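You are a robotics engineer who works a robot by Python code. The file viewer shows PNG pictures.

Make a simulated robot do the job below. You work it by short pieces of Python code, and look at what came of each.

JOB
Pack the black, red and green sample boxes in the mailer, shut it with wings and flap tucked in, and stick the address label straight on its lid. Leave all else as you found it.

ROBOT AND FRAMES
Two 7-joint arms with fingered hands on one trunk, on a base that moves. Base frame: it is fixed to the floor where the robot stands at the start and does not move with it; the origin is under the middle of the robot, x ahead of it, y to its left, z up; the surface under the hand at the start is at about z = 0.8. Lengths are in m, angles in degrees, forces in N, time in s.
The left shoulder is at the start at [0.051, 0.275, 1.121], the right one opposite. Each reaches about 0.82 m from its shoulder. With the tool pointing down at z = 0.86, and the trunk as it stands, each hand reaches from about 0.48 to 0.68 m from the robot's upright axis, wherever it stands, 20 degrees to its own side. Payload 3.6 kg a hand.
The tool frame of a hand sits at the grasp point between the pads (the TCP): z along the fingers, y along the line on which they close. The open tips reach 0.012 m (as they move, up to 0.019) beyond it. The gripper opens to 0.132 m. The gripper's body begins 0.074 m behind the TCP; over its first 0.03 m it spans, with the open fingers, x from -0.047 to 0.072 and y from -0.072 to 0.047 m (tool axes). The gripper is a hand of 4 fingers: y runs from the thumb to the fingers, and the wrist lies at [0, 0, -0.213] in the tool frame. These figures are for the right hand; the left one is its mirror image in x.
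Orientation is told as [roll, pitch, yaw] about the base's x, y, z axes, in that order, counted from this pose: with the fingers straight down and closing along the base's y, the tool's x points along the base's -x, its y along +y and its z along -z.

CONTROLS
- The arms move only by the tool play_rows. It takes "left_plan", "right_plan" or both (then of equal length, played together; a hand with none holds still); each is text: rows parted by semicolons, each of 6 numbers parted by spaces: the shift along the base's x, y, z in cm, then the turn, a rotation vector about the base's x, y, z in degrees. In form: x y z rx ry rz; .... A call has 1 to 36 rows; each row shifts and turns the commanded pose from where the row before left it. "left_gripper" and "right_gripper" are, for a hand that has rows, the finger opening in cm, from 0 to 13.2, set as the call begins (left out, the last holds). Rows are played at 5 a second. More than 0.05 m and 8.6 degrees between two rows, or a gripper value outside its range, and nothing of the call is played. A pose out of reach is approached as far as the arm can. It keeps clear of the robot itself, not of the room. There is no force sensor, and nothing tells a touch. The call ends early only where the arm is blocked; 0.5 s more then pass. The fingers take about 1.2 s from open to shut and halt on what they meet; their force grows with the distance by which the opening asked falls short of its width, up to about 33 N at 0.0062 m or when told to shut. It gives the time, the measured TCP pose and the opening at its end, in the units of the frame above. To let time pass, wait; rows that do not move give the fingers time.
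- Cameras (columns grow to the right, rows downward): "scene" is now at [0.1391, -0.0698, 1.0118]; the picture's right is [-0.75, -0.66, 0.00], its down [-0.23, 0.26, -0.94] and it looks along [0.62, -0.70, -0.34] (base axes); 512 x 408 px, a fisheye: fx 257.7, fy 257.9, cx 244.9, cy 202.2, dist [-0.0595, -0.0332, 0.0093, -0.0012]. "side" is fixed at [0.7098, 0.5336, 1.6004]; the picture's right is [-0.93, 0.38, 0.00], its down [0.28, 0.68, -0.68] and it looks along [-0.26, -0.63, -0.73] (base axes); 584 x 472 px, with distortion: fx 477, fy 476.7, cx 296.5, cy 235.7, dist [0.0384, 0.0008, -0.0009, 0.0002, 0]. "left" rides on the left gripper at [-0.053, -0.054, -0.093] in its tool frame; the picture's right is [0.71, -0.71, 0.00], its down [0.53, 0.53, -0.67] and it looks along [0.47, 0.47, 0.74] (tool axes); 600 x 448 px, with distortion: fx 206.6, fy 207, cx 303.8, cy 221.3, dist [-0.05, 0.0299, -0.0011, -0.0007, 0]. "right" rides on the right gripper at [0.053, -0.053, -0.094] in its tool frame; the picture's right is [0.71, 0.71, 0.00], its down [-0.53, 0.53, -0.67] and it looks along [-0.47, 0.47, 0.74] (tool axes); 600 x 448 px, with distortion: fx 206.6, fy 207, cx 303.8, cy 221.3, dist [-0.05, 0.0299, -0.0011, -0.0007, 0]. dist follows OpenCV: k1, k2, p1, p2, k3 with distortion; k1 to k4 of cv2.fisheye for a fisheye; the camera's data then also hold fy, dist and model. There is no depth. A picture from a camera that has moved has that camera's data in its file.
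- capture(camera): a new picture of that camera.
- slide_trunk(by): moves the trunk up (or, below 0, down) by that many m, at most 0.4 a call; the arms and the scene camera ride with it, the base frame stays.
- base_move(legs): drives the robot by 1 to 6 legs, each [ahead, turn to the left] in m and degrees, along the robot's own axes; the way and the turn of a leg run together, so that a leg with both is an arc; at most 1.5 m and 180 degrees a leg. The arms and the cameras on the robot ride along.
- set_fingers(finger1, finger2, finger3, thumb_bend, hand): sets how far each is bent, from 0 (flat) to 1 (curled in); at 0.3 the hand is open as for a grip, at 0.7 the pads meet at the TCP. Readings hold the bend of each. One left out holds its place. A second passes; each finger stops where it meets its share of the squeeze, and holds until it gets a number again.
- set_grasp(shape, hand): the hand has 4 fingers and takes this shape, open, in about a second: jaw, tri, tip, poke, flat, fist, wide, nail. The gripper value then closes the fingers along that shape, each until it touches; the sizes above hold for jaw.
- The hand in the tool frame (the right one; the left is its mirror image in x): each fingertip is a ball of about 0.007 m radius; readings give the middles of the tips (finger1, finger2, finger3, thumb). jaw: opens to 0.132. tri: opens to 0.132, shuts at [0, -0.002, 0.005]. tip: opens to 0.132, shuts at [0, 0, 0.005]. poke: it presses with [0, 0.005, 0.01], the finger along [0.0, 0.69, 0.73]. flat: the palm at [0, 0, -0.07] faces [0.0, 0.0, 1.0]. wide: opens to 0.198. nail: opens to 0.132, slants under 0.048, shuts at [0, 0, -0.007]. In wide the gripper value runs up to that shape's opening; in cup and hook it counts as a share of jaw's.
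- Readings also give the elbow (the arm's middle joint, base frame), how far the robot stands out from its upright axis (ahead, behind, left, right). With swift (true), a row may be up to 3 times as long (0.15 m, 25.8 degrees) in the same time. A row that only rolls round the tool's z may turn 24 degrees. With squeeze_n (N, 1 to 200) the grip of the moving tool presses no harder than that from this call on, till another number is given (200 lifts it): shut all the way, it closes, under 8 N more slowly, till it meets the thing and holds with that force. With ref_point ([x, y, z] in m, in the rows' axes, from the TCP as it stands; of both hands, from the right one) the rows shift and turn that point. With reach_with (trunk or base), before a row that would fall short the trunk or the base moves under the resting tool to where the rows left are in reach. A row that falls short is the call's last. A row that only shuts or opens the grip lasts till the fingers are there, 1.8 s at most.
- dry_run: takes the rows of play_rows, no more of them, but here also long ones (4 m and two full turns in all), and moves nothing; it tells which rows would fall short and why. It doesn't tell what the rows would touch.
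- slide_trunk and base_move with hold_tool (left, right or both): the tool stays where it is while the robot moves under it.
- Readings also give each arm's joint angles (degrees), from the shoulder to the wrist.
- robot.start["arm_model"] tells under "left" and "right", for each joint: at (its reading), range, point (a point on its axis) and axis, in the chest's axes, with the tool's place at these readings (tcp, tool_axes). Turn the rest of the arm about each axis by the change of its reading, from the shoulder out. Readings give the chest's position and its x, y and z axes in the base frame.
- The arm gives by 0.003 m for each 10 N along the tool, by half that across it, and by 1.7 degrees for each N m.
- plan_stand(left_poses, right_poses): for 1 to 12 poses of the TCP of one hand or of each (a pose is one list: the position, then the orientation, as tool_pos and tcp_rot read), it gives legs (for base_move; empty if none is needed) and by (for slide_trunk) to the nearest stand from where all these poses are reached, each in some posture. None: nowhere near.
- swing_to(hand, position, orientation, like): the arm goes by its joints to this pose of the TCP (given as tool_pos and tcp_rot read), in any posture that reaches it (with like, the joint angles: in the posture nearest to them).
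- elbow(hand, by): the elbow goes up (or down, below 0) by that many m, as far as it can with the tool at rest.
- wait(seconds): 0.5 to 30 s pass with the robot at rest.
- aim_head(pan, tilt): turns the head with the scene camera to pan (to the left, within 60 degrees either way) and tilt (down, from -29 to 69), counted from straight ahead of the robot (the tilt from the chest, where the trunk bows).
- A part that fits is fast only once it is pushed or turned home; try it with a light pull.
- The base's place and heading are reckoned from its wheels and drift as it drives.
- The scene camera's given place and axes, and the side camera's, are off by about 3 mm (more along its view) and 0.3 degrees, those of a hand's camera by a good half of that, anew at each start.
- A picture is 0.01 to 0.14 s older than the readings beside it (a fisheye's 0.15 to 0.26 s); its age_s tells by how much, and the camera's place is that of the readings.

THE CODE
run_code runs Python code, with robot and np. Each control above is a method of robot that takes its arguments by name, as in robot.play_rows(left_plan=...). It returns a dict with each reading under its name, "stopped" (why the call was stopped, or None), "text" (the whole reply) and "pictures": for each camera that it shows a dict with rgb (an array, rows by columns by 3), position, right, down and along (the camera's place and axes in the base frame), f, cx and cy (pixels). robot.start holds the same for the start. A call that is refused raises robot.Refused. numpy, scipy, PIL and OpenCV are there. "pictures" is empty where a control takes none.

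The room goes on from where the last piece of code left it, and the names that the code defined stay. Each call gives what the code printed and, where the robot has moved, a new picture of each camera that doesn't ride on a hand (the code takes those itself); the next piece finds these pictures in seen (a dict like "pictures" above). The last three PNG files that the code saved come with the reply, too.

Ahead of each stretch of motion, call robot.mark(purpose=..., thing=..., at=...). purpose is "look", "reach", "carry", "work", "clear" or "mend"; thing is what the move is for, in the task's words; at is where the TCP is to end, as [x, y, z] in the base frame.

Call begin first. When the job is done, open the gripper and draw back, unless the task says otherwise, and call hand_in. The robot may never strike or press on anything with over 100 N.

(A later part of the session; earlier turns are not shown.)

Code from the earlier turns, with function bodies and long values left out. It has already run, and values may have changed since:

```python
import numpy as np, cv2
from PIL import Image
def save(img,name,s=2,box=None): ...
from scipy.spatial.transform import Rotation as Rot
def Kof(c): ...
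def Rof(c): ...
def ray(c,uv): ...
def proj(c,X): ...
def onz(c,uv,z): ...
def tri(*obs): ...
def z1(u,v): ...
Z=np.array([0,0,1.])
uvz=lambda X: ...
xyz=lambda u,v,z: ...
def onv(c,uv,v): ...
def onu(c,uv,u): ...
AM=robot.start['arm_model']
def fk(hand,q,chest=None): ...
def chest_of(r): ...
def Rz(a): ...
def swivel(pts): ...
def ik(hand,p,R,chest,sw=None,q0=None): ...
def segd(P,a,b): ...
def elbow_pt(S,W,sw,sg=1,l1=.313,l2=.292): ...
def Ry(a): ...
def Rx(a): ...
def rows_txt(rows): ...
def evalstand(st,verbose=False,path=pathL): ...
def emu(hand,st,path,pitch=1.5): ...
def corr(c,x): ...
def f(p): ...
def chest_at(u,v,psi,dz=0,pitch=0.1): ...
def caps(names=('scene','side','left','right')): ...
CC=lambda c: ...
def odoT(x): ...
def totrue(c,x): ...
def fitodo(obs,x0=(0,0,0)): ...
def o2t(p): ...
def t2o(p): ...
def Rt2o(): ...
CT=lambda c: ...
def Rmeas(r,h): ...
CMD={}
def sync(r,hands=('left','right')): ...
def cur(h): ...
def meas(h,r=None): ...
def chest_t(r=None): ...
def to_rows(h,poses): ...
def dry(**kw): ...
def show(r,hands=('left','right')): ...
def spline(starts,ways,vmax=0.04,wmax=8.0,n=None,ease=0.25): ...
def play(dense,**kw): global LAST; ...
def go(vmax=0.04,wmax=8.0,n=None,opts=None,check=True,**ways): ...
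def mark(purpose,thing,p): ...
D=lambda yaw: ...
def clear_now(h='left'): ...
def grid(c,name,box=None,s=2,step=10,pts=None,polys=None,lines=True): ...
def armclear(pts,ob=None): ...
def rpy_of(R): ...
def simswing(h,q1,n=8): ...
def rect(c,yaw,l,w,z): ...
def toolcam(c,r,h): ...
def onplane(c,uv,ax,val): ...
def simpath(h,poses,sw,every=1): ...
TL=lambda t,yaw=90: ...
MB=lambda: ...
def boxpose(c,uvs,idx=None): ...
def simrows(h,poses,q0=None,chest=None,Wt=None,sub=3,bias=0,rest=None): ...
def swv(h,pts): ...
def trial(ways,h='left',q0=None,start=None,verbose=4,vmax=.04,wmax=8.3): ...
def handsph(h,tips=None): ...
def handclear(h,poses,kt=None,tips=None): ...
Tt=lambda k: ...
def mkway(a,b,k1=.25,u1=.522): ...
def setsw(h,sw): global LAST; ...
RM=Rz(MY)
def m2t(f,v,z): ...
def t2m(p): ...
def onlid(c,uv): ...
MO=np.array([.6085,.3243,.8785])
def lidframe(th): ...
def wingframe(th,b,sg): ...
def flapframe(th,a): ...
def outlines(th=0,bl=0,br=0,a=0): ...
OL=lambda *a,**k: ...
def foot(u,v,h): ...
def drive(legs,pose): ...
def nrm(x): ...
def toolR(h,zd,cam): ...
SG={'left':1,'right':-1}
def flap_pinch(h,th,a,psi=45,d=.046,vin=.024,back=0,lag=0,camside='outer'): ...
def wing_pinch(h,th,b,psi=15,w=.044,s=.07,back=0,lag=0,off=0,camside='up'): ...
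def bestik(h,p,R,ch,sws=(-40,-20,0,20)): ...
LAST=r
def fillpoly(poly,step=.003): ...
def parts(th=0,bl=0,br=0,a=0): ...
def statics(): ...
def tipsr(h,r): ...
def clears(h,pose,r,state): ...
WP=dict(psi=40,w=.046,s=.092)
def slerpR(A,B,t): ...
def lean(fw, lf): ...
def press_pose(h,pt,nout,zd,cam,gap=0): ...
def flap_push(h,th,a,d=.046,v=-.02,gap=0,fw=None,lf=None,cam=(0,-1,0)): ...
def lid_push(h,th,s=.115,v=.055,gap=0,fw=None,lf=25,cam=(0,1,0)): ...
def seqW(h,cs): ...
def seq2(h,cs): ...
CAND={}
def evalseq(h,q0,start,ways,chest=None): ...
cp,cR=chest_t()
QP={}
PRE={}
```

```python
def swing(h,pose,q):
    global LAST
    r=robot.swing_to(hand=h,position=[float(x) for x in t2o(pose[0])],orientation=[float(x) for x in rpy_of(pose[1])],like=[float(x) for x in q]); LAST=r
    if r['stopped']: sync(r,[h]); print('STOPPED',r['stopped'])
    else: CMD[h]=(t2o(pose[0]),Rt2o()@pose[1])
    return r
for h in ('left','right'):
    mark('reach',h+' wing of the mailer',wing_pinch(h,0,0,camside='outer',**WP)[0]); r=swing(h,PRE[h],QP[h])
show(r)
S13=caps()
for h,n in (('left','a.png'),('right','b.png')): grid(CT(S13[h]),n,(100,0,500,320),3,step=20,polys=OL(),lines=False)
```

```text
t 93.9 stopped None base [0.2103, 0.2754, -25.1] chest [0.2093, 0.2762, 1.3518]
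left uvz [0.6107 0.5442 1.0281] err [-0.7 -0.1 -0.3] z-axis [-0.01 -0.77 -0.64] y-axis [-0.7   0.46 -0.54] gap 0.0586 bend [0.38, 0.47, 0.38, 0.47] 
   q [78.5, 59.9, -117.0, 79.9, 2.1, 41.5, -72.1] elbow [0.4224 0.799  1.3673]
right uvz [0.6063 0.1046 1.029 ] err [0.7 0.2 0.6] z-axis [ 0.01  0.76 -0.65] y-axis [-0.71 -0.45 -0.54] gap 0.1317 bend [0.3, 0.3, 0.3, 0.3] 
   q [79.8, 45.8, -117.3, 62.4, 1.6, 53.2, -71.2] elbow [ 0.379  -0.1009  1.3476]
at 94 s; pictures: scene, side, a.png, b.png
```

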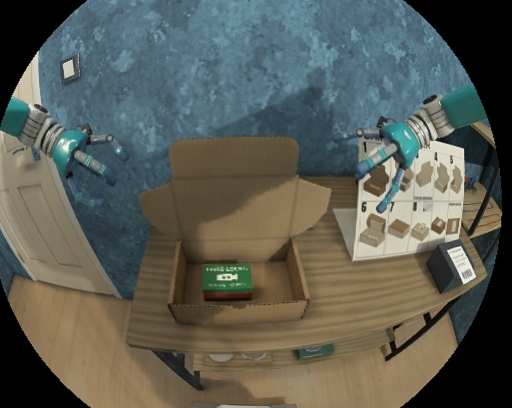

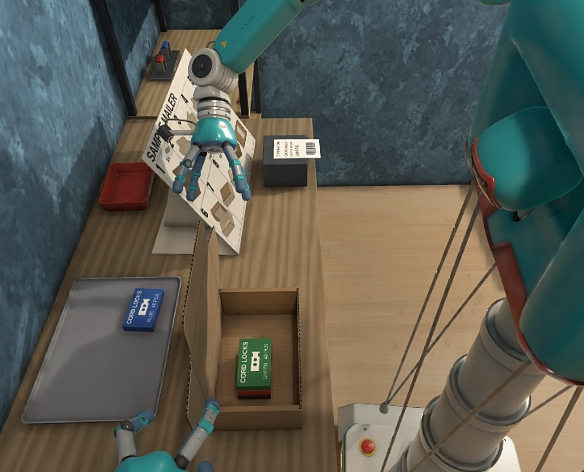

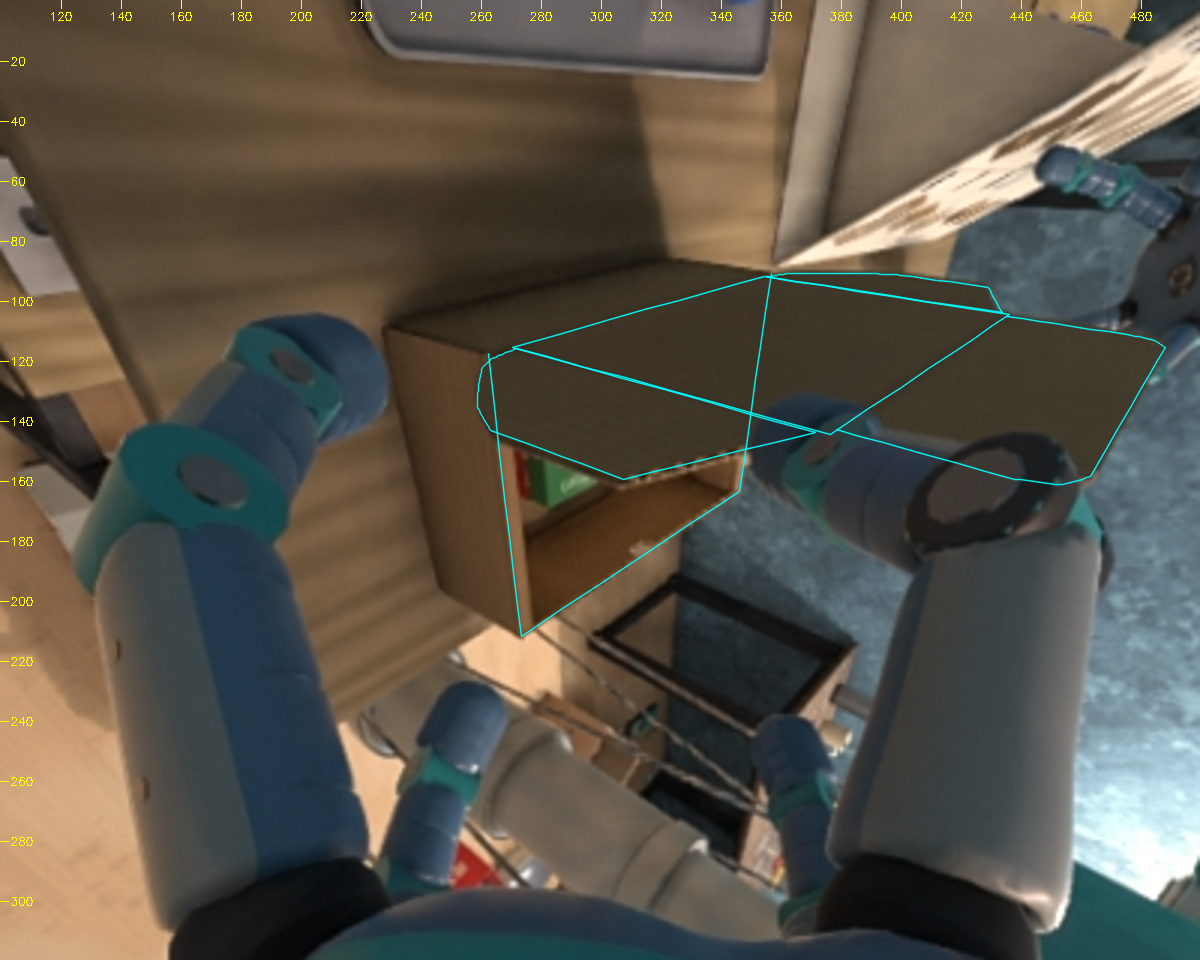

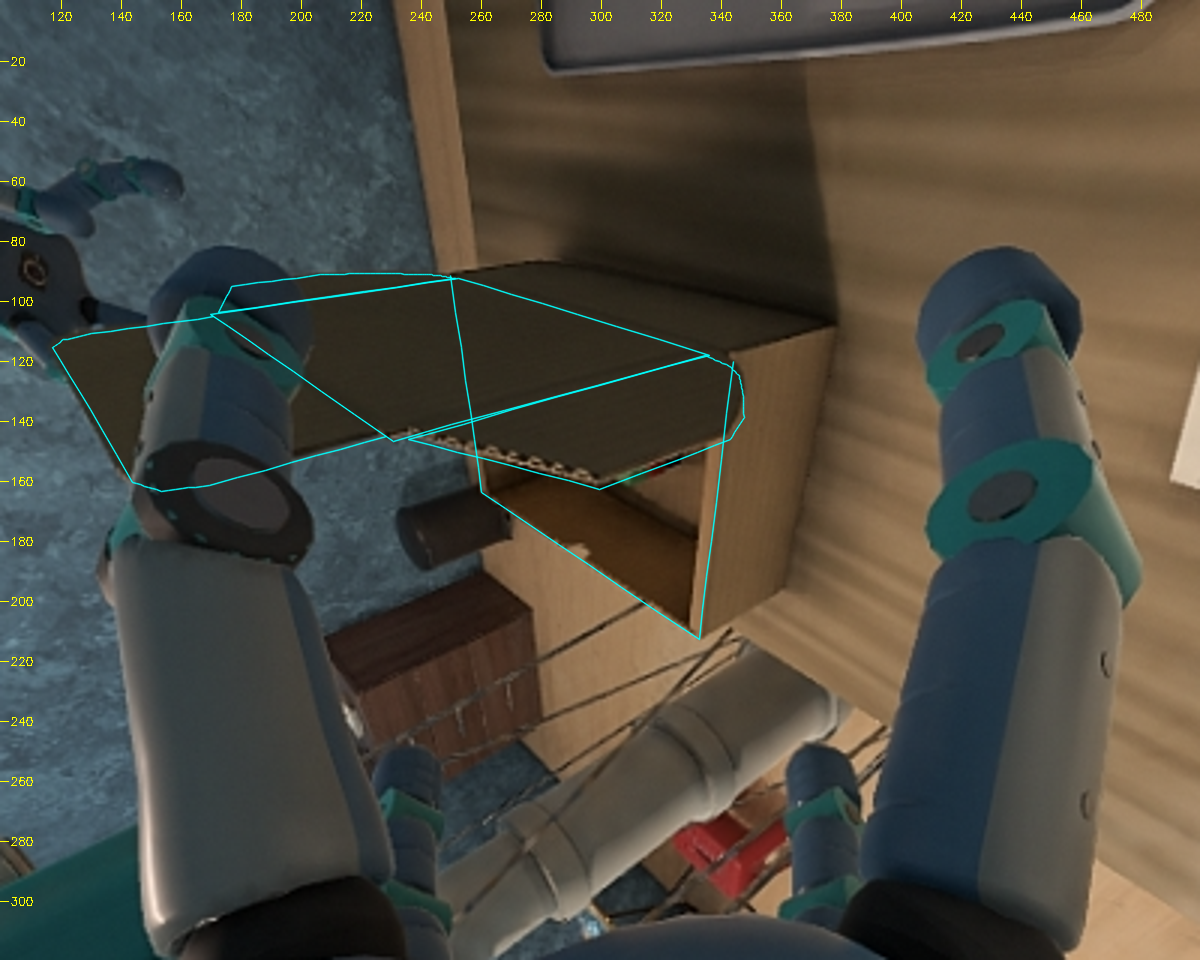

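```python
MY=-0.5; RM=Rz(MY); STAT=statics()
WPn=lambda h,th,b,**k: wing_pinch(h,th,b,camside='outer',**{**WP,**k})
r=go(n=7,left=[WPn('left',0,0)],right=[WPn('right',0,0)],opts=dict(left_gripper=3.4,right_gripper=3.4,squeeze_n=10)); show(r)
print(r['left_fingertips'],r['right_fingertips'])
S14=caps()
for h,n in (('left','a.png'),('right','b.png')): grid(CT(S14[h]),n,(100,40,500,320),3,step=20,polys=OL(),lines=False)
```

```text
t 95.8 stopped None base [0.2103, 0.2754, -25.1] chest [0.2091, 0.2759, 1.3517]
left uvz [0.6095 0.4793 0.9733] err [-0.3  0.2 -0.4] z-axis [-0.01 -0.77 -0.64] y-axis [-0.7   0.46 -0.54] gap 0.0345 bend [0.6, 0.61, 0.6, 0.6] 
   q [72.6, 48.9, -113.3, 74.3, 2.6, 35.1, -72.2] elbow [0.4424 0.7562 1.3178]
right uvz [0.6065 0.1693 0.9739] err [-0.6 -0.2  0.2] z-axis [ 0.01  0.77 -0.64] y-axis [-0.71 -0.45 -0.54] gap 0.0365 bend [0.59, 0.59, 0.59, 0.58] 
   q [74.4, 35.5, -114.7, 56.5, 1.2, 47.9, -70.8] elbow [ 0.3927 -0.0602  1.3024]
[[-0.0234, -0.0002, 0.0045], [-0.0005, 0.0221, 0.0049], [0.0228, 0.0002, 0.0048], [-0.0004, -0.0224, 0.005]] [[0.0246, 0.0007, 0.0062], [0.0002, 0.0245, 0.0063], [-0.0252, 0.0004, 0.0055], [-0.0009, -0.0276, 0.0064]]
at 96 s; pictures: scene, side, a.png, b.png
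```

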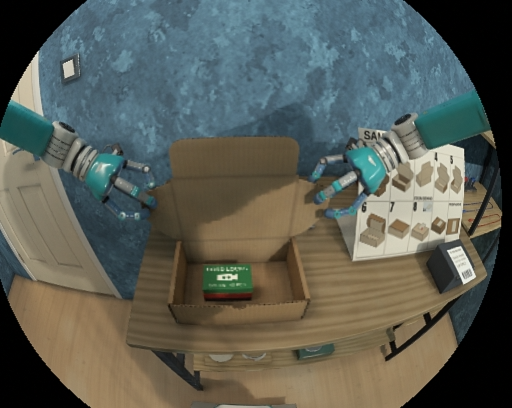

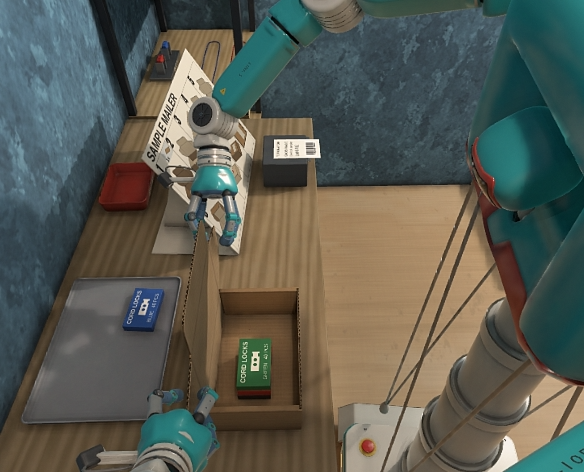

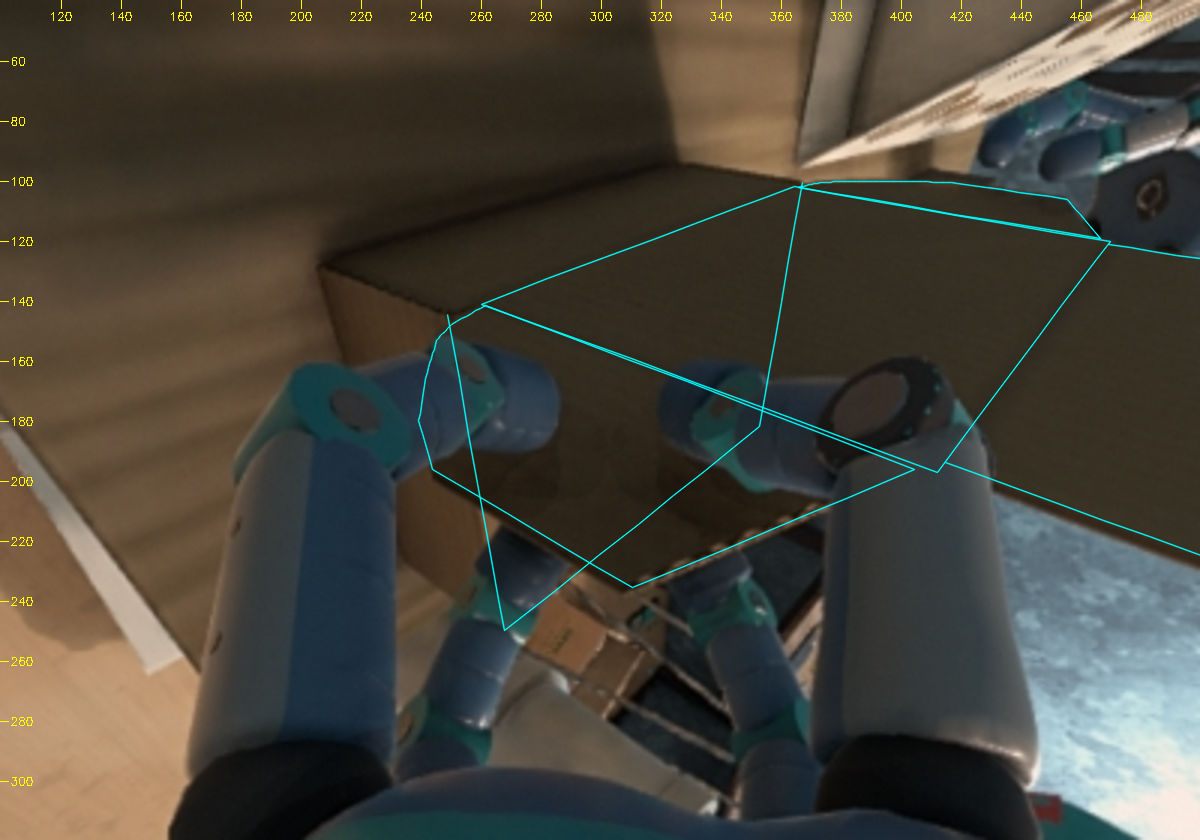

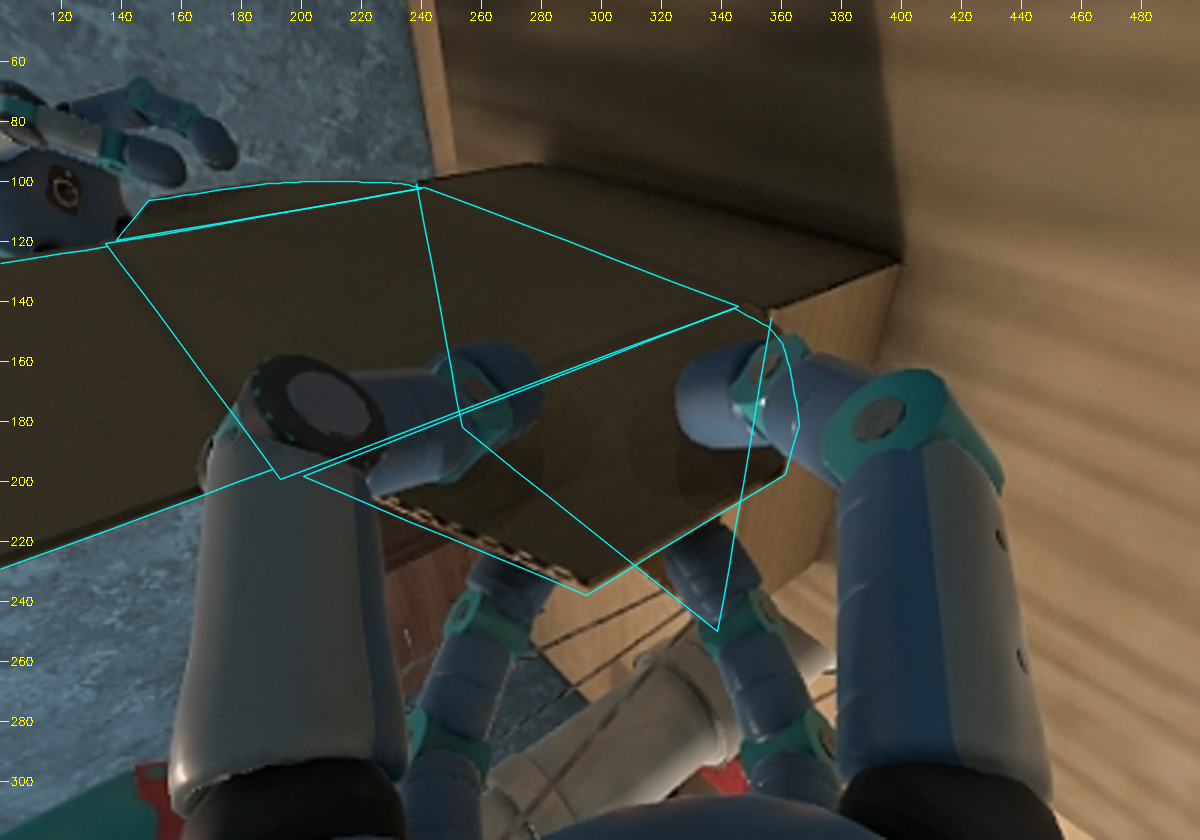

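```python
def grip(n=1,**kw):
    hs=[k.split('_')[0] for k in kw if k.endswith('gripper')]
    return play({h:[cur(h)]*n for h in hs},**kw)
r=grip(left_gripper=0.3,right_gripper=0.3,squeeze_n=10); show(r)
print(r['left_fingertips'],r['right_fingertips'])
full={h:[WPn(h,0,b) for b in range(12,97,12)]+[WPn(h,t,96) for t in (12,24,35)] for h in SG}
d=spline({h:cur(h) for h in SG},full,.03,7); print(len(d['left']),dry(**d))
S15=caps()
for h,n in (('left','a.png'),('right','b.png')): grid(CT(S15[h]),n,(140,100,460,320),3.5,step=20,polys=OL(),lines=False)
```

```text
t 97.6 stopped None base [0.2103, 0.2754, -25.1] chest [0.2093, 0.2759, 1.3517]
left uvz [0.6093 0.4788 0.973 ] err [-0.6 -0.3 -0.7] z-axis [-0.01 -0.77 -0.64] y-axis [-0.7   0.46 -0.54] gap 0.0089 bend [0.7, 0.7, 0.7, 0.67] 
   q [72.6, 48.9, -113.3, 74.4, 2.6, 35.0, -72.2] elbow [0.4443 0.7554 1.319 ]
right uvz [0.6048 0.1695 0.9737] err [-2.4  0.  -0. ] z-axis [ 0.01  0.77 -0.64] y-axis [-0.71 -0.45 -0.54] gap 0.0085 bend [0.69, 0.7, 0.7, 0.67] 
   q [74.5, 35.5, -114.7, 56.5, 1.2, 47.8, -70.8] elbow [ 0.3934 -0.0576  1.2995]
[[-0.0083, 0.0005, 0.004], [-0.0003, 0.0092, 0.0029], [0.0078, -0.0006, 0.0033], [-0.0006, -0.0084, 0.0036]] [[0.0084, 0.0001, 0.005], [-0.0002, 0.0075, 0.004], [-0.0071, -0.0012, 0.003], [-0.0004, -0.0082, 0.0045]]
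22 every row is in reach
at 98 s; pictures: scene, side, a.png, b.png
```

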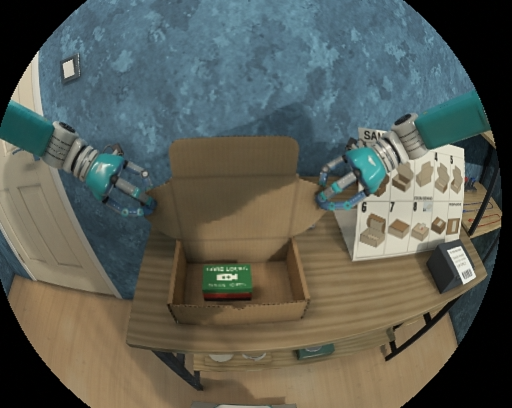

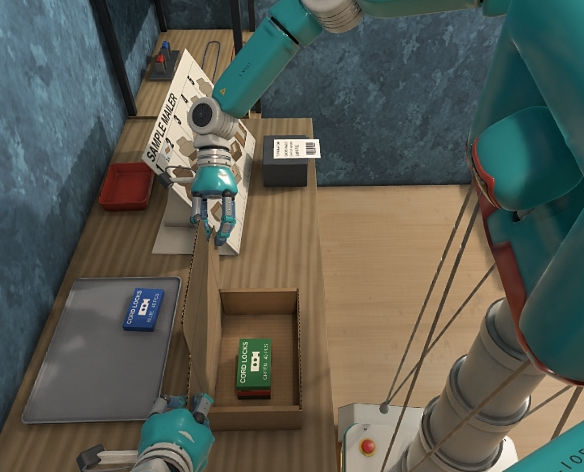

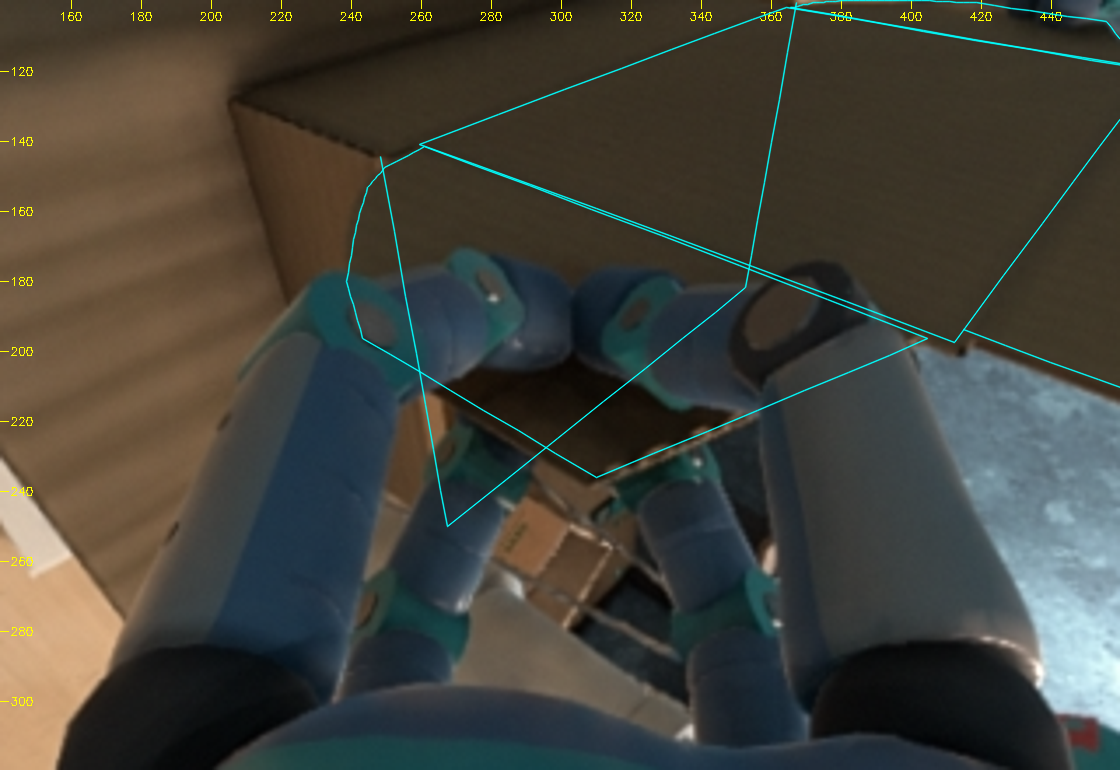

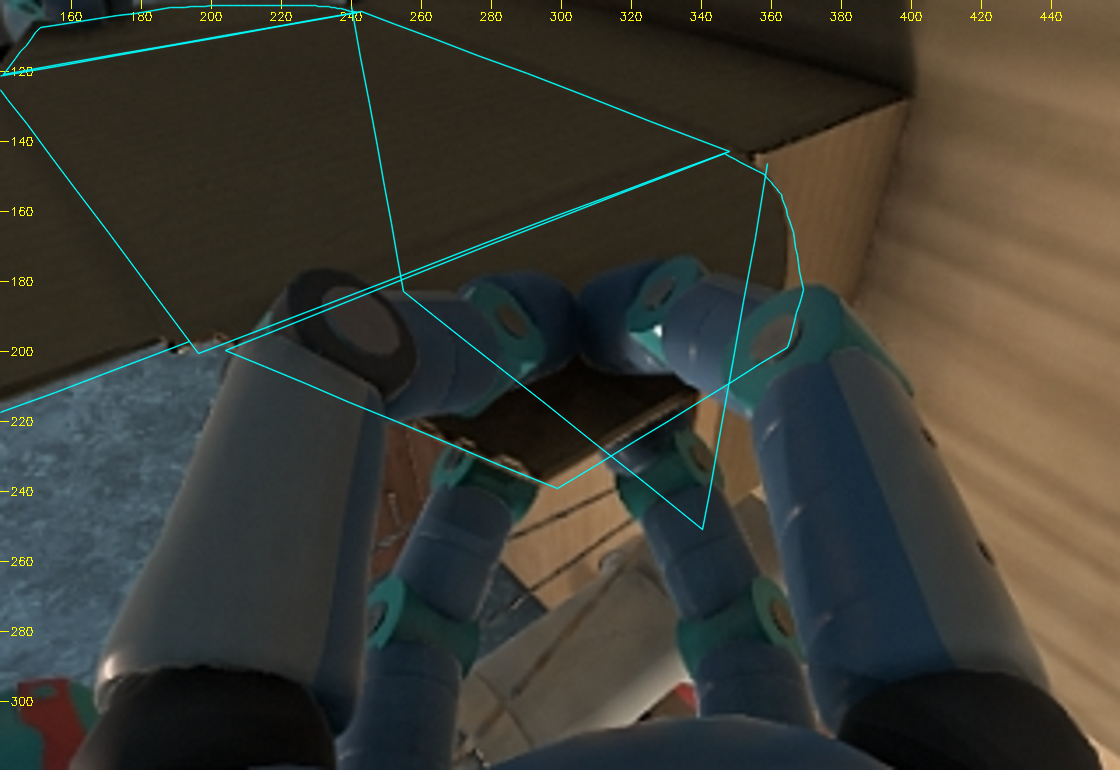

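```python
mark('work','wings of the mailer',WPn('left',0,96)[0])
r=go(vmax=.02,wmax=6,**{h:[WPn(h,0,b) for b in (12,24,36,50)] for h in SG}); show(r)
def view(state,S=None,hands=True):
    S=S or caps()
    grid(CT(S['scene']),'a.png',(120,120,350,335),5,step=10,polys=OL(*state),lines=False)
    grid(CT(S['side']),'b.png',(150,200,340,450),4.5,step=10,polys=OL(*state),lines=False)
    if hands:
        for h in SG: grid(CT(S[h]),h+'.png',(90,30,510,330),2,step=20,polys=OL(*state),lines=False)
        Image.fromarray(np.hstack([np.array(Image.open(h+'.png')) for h in SG])).save('c.png')
    for n in ('a.png','b.png'): Image.open(n).copy().save(n)
    if hands: Image.open('c.png').copy().save('c.png')
    return S
S16=view((0,50,50,0))
```

```text
t 100.3 stopped None base [0.2103, 0.2754, -25.1] chest [0.2096, 0.2761, 1.3506]
left uvz [0.5714 0.4625 0.9742] err [-0.2  0.8  0.5] z-axis [ 0.58 -0.49 -0.64] y-axis [-0.8  -0.25 -0.54] gap 0.0108 bend [0.7, 0.7, 0.7, 0.67] 
   q [45.6, 55.3, -82.2, 113.0, 3.8, -37.3, -63.1] elbow [0.3702 0.8206 1.233 ]
right uvz [0.5693 0.1872 0.9729] err [ 0.1 -0.4 -0.8] z-axis [ 0.59  0.48 -0.64] y-axis [-0.8   0.26 -0.54] gap 0.0085 bend [0.69, 0.7, 0.7, 0.67] 
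   q [56.6, 49.6, -90.6, 104.3, 9.1, -27.1, -65.5] elbow [ 0.3228 -0.1358  1.2547]
at 100 s; pictures: scene, side, a.png, b.png, c.png
```

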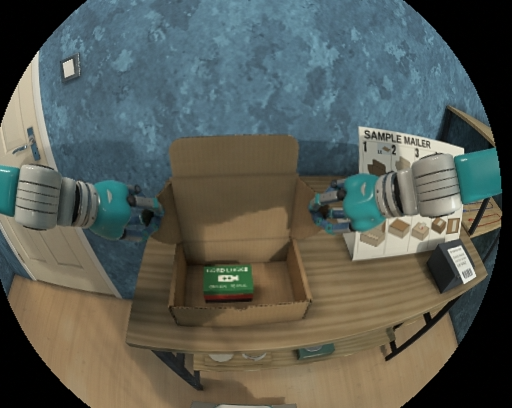

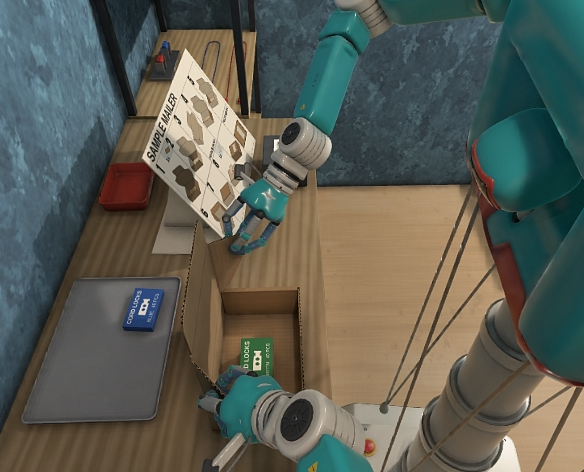

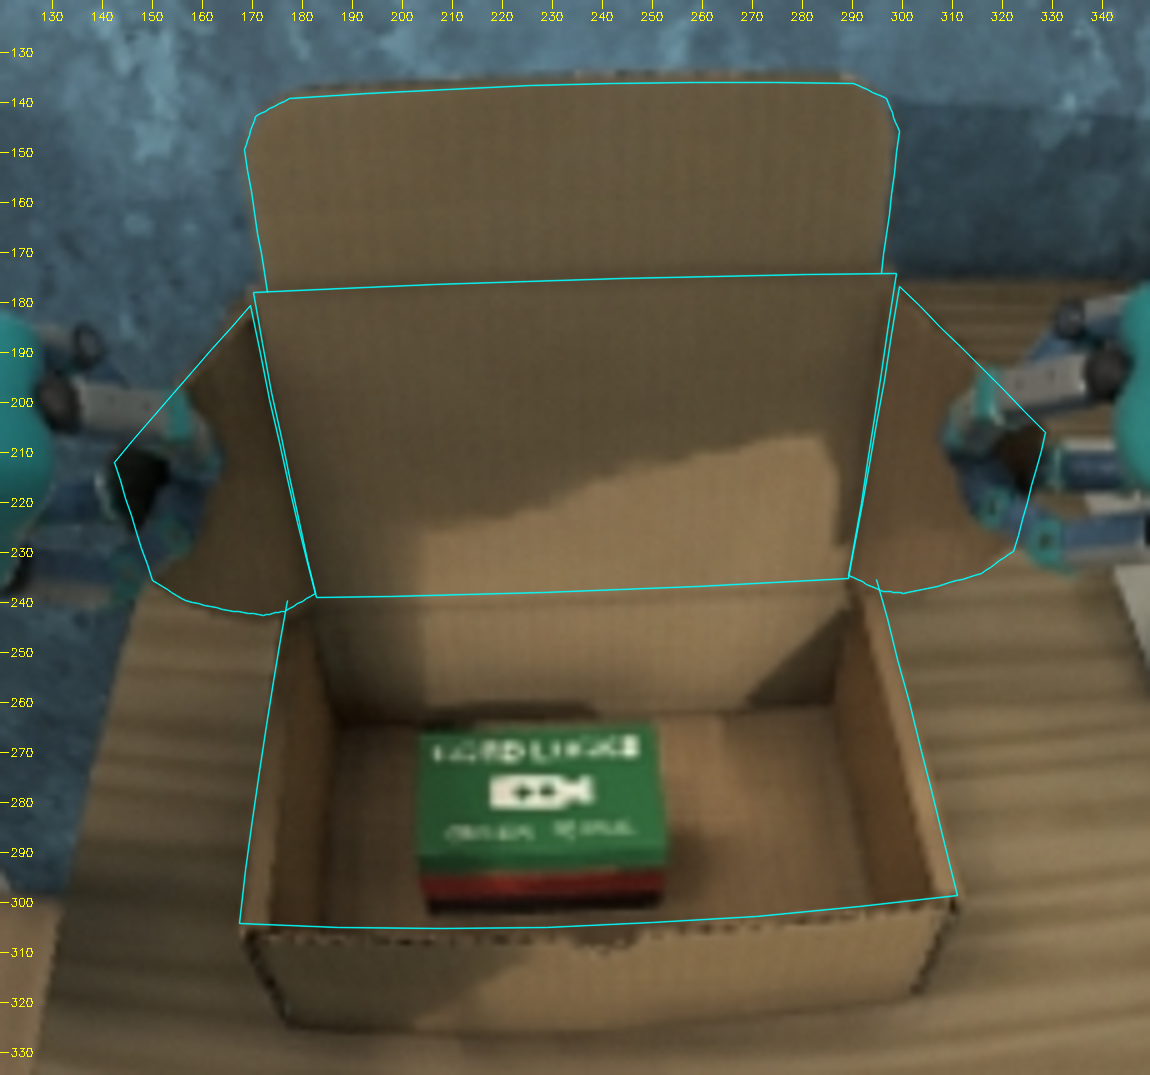

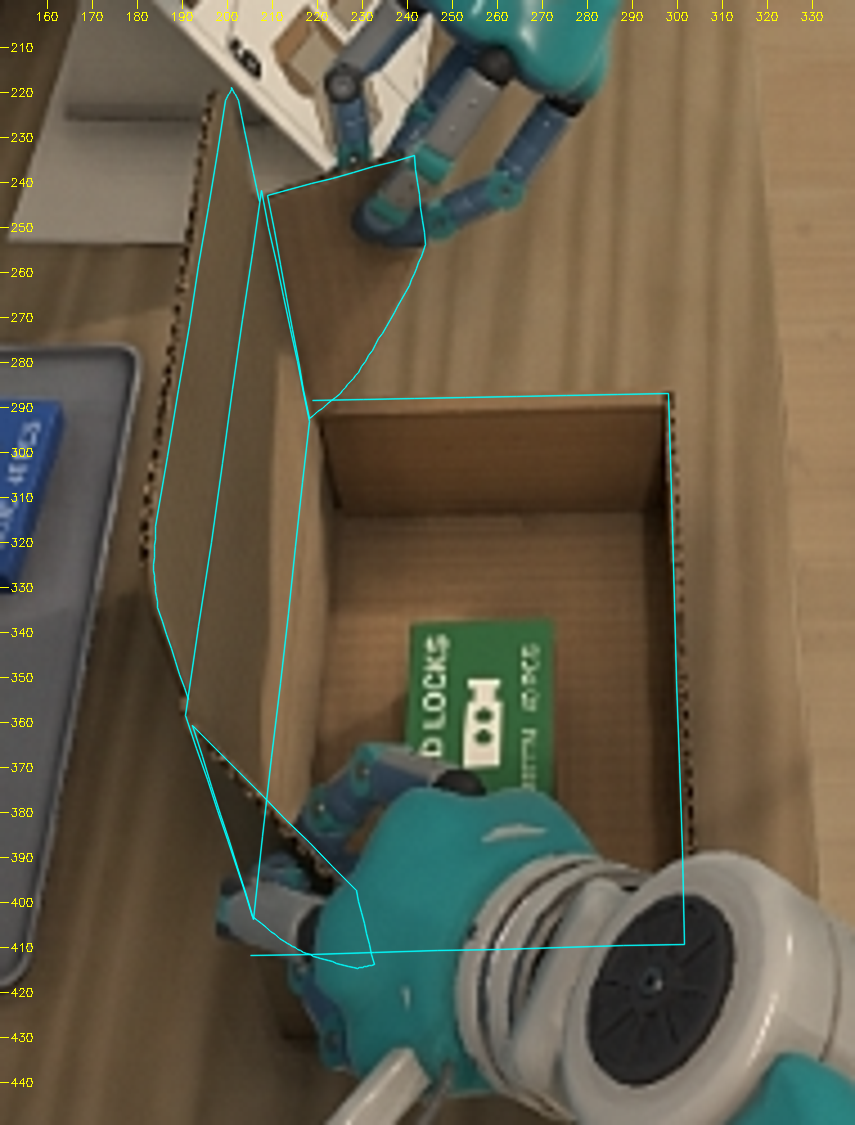

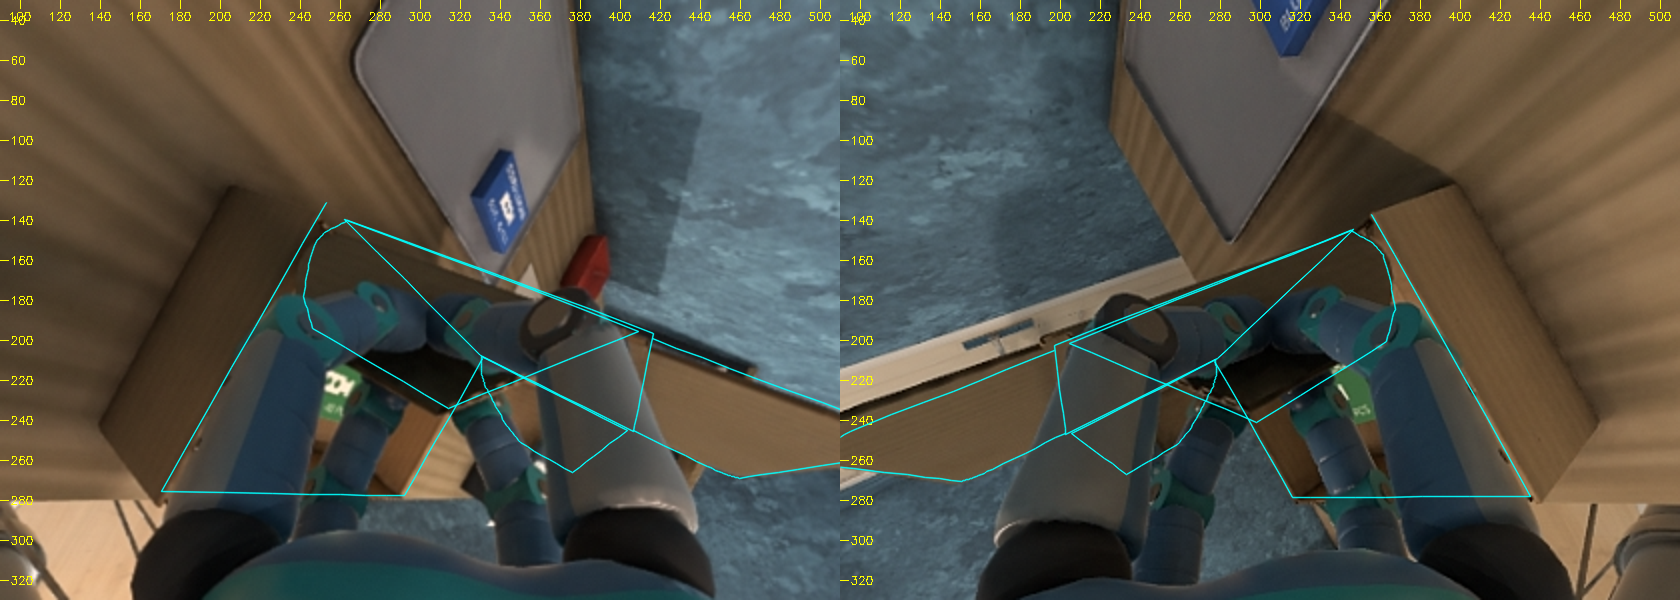

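```python
r=go(vmax=.02,wmax=6,**{h:[WPn(h,0,b) for b in (62,74,86,96)] for h in SG}); show(r)
S17=view((0,96,96,0))
```

```text
t 102.8 stopped None base [0.2103, 0.2754, -25.1] chest [0.2092, 0.2765, 1.3507]
left uvz [0.5578 0.4252 0.9746] err [-2.   0.6  0.9] z-axis [ 0.76  0.07 -0.65] y-axis [-0.39 -0.75 -0.54] gap 0.01 bend [0.7, 0.7, 0.7, 0.67] 
   q [37.4, 26.1, -71.7, 107.7, -7.0, -92.8, -43.9] elbow [0.3636 0.6985 1.1304]
right uvz [0.5579 0.2253 0.9725] err [-0.2  0.4 -1.2] z-axis [ 0.76 -0.09 -0.64] y-axis [-0.37  0.76 -0.54] gap 0.0083 bend [0.7, 0.7, 0.7, 0.67] 
   q [44.6, 24.7, -77.3, 103.2, -2.6, -84.7, -43.9] elbow [ 0.3205 -0.0333  1.1518]
at 103 s; pictures: scene, side, a.png, b.png, c.png
```

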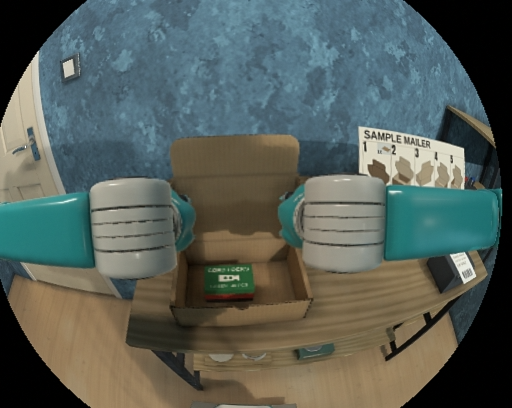

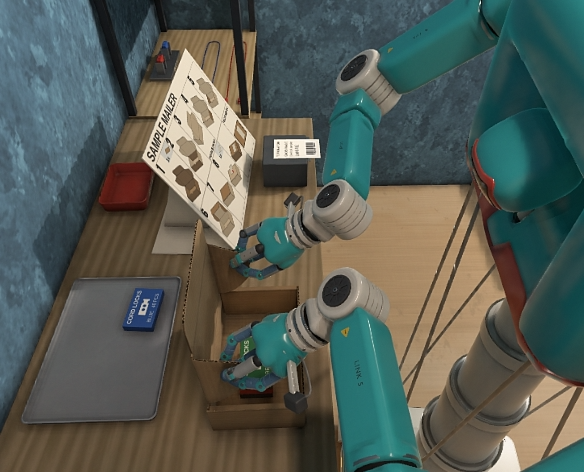

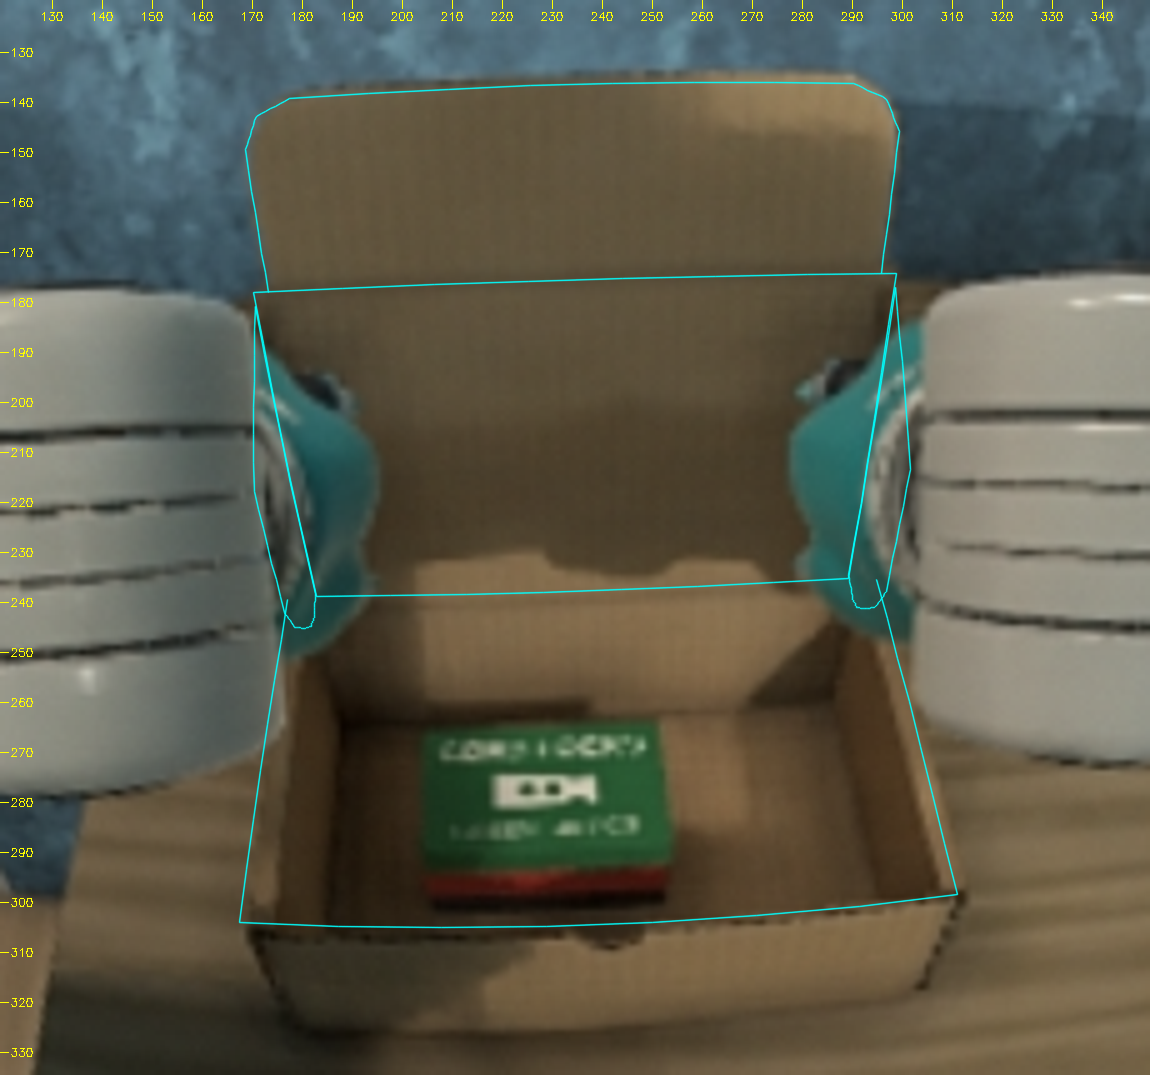

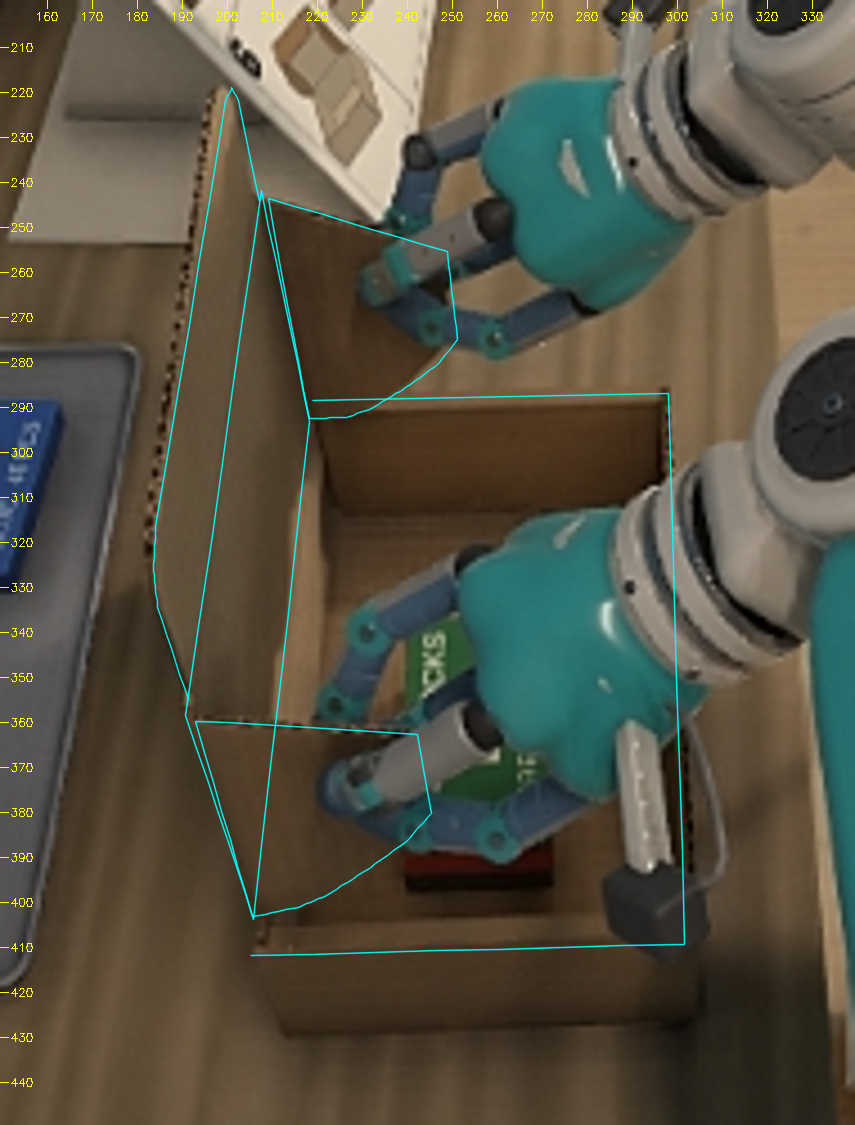

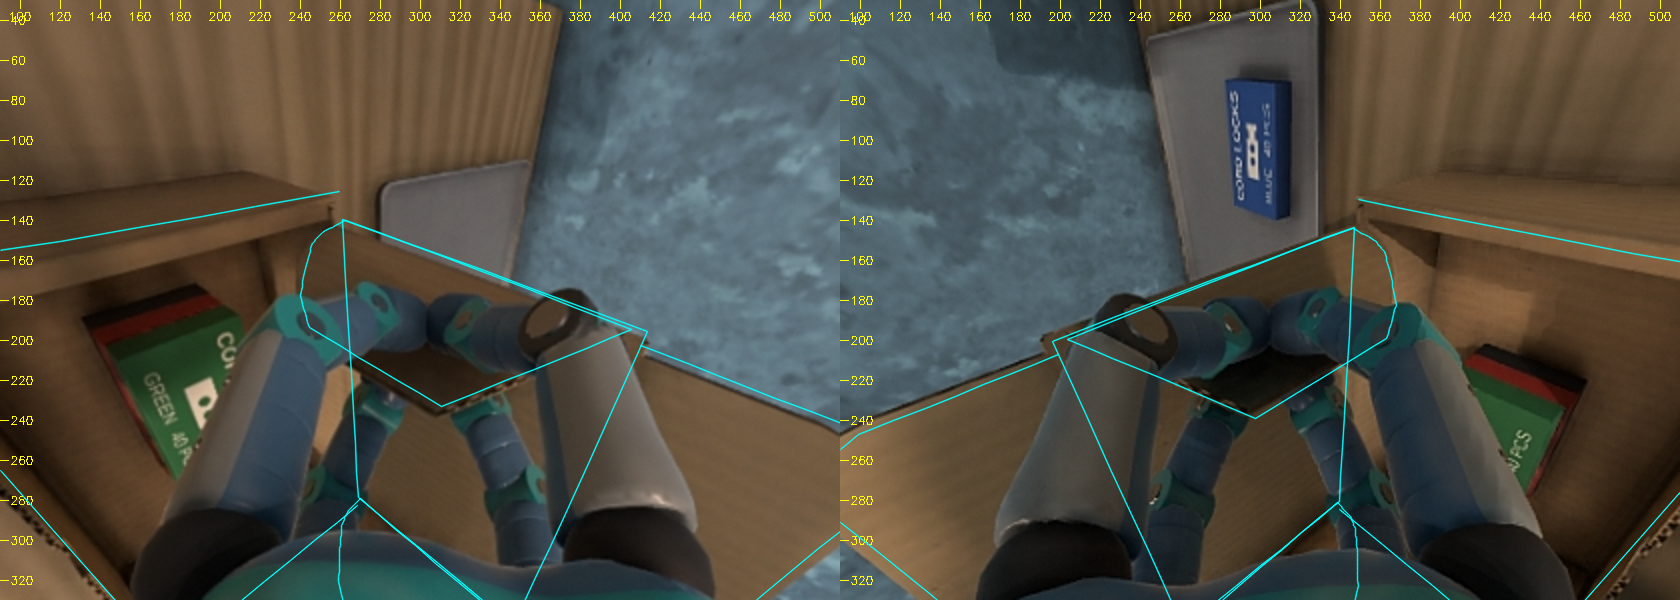

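```python
def about(pose,o,ax,deg):
    Q=Rot.from_rotvec(np.radians(deg)*nrm(ax)).as_matrix(); return o+Q@(pose[0]-o),Q@pose[1]
H0=MO+[-.002,-.001,0]; AX=-Rz(-0.2)[:,1]
ways={h:[about(cur(h),H0,AX,t) for t in (9,18,27,35)] for h in SG}
print(ways['left'][-1][0],WPn('left',35,96)[0])
mark('work','lid of the mailer',ways['left'][-1][0])
r=go(vmax=.012,wmax=4,**ways); show(r)
S18=view((35,96,96,0))
```

```text
[0.5137 0.4247 0.9295] [0.5142 0.4249 0.9281]
t 106.2 stopped None base [0.2103, 0.2754, -25.1] chest [0.2089, 0.2753, 1.3521]
left uvz [0.5108 0.4244 0.9307] err [-2.9 -0.3  1.2] z-axis [ 0.99  0.07 -0.09] y-axis [-0.   -0.75 -0.66] gap 0.0099 bend [0.7, 0.7, 0.7, 0.67] 
   q [28.0, 17.6, -91.5, 85.5, -53.7, -96.1, -18.5] elbow [0.308  0.6647 1.0831]
right uvz [0.5121 0.2258 0.9285] err [-0.   0.7 -0.4] z-axis [ 0.99 -0.09 -0.09] y-axis [ 0.01  0.75 -0.66] gap 0.0076 bend [0.7, 0.7, 0.7, 0.67] 
   q [33.1, 17.3, -95.4, 83.6, -52.1, -88.5, -15.8] elbow [ 0.269  -0.0004  1.0935]
at 106 s; pictures: scene, side, a.png, b.png, c.png
```

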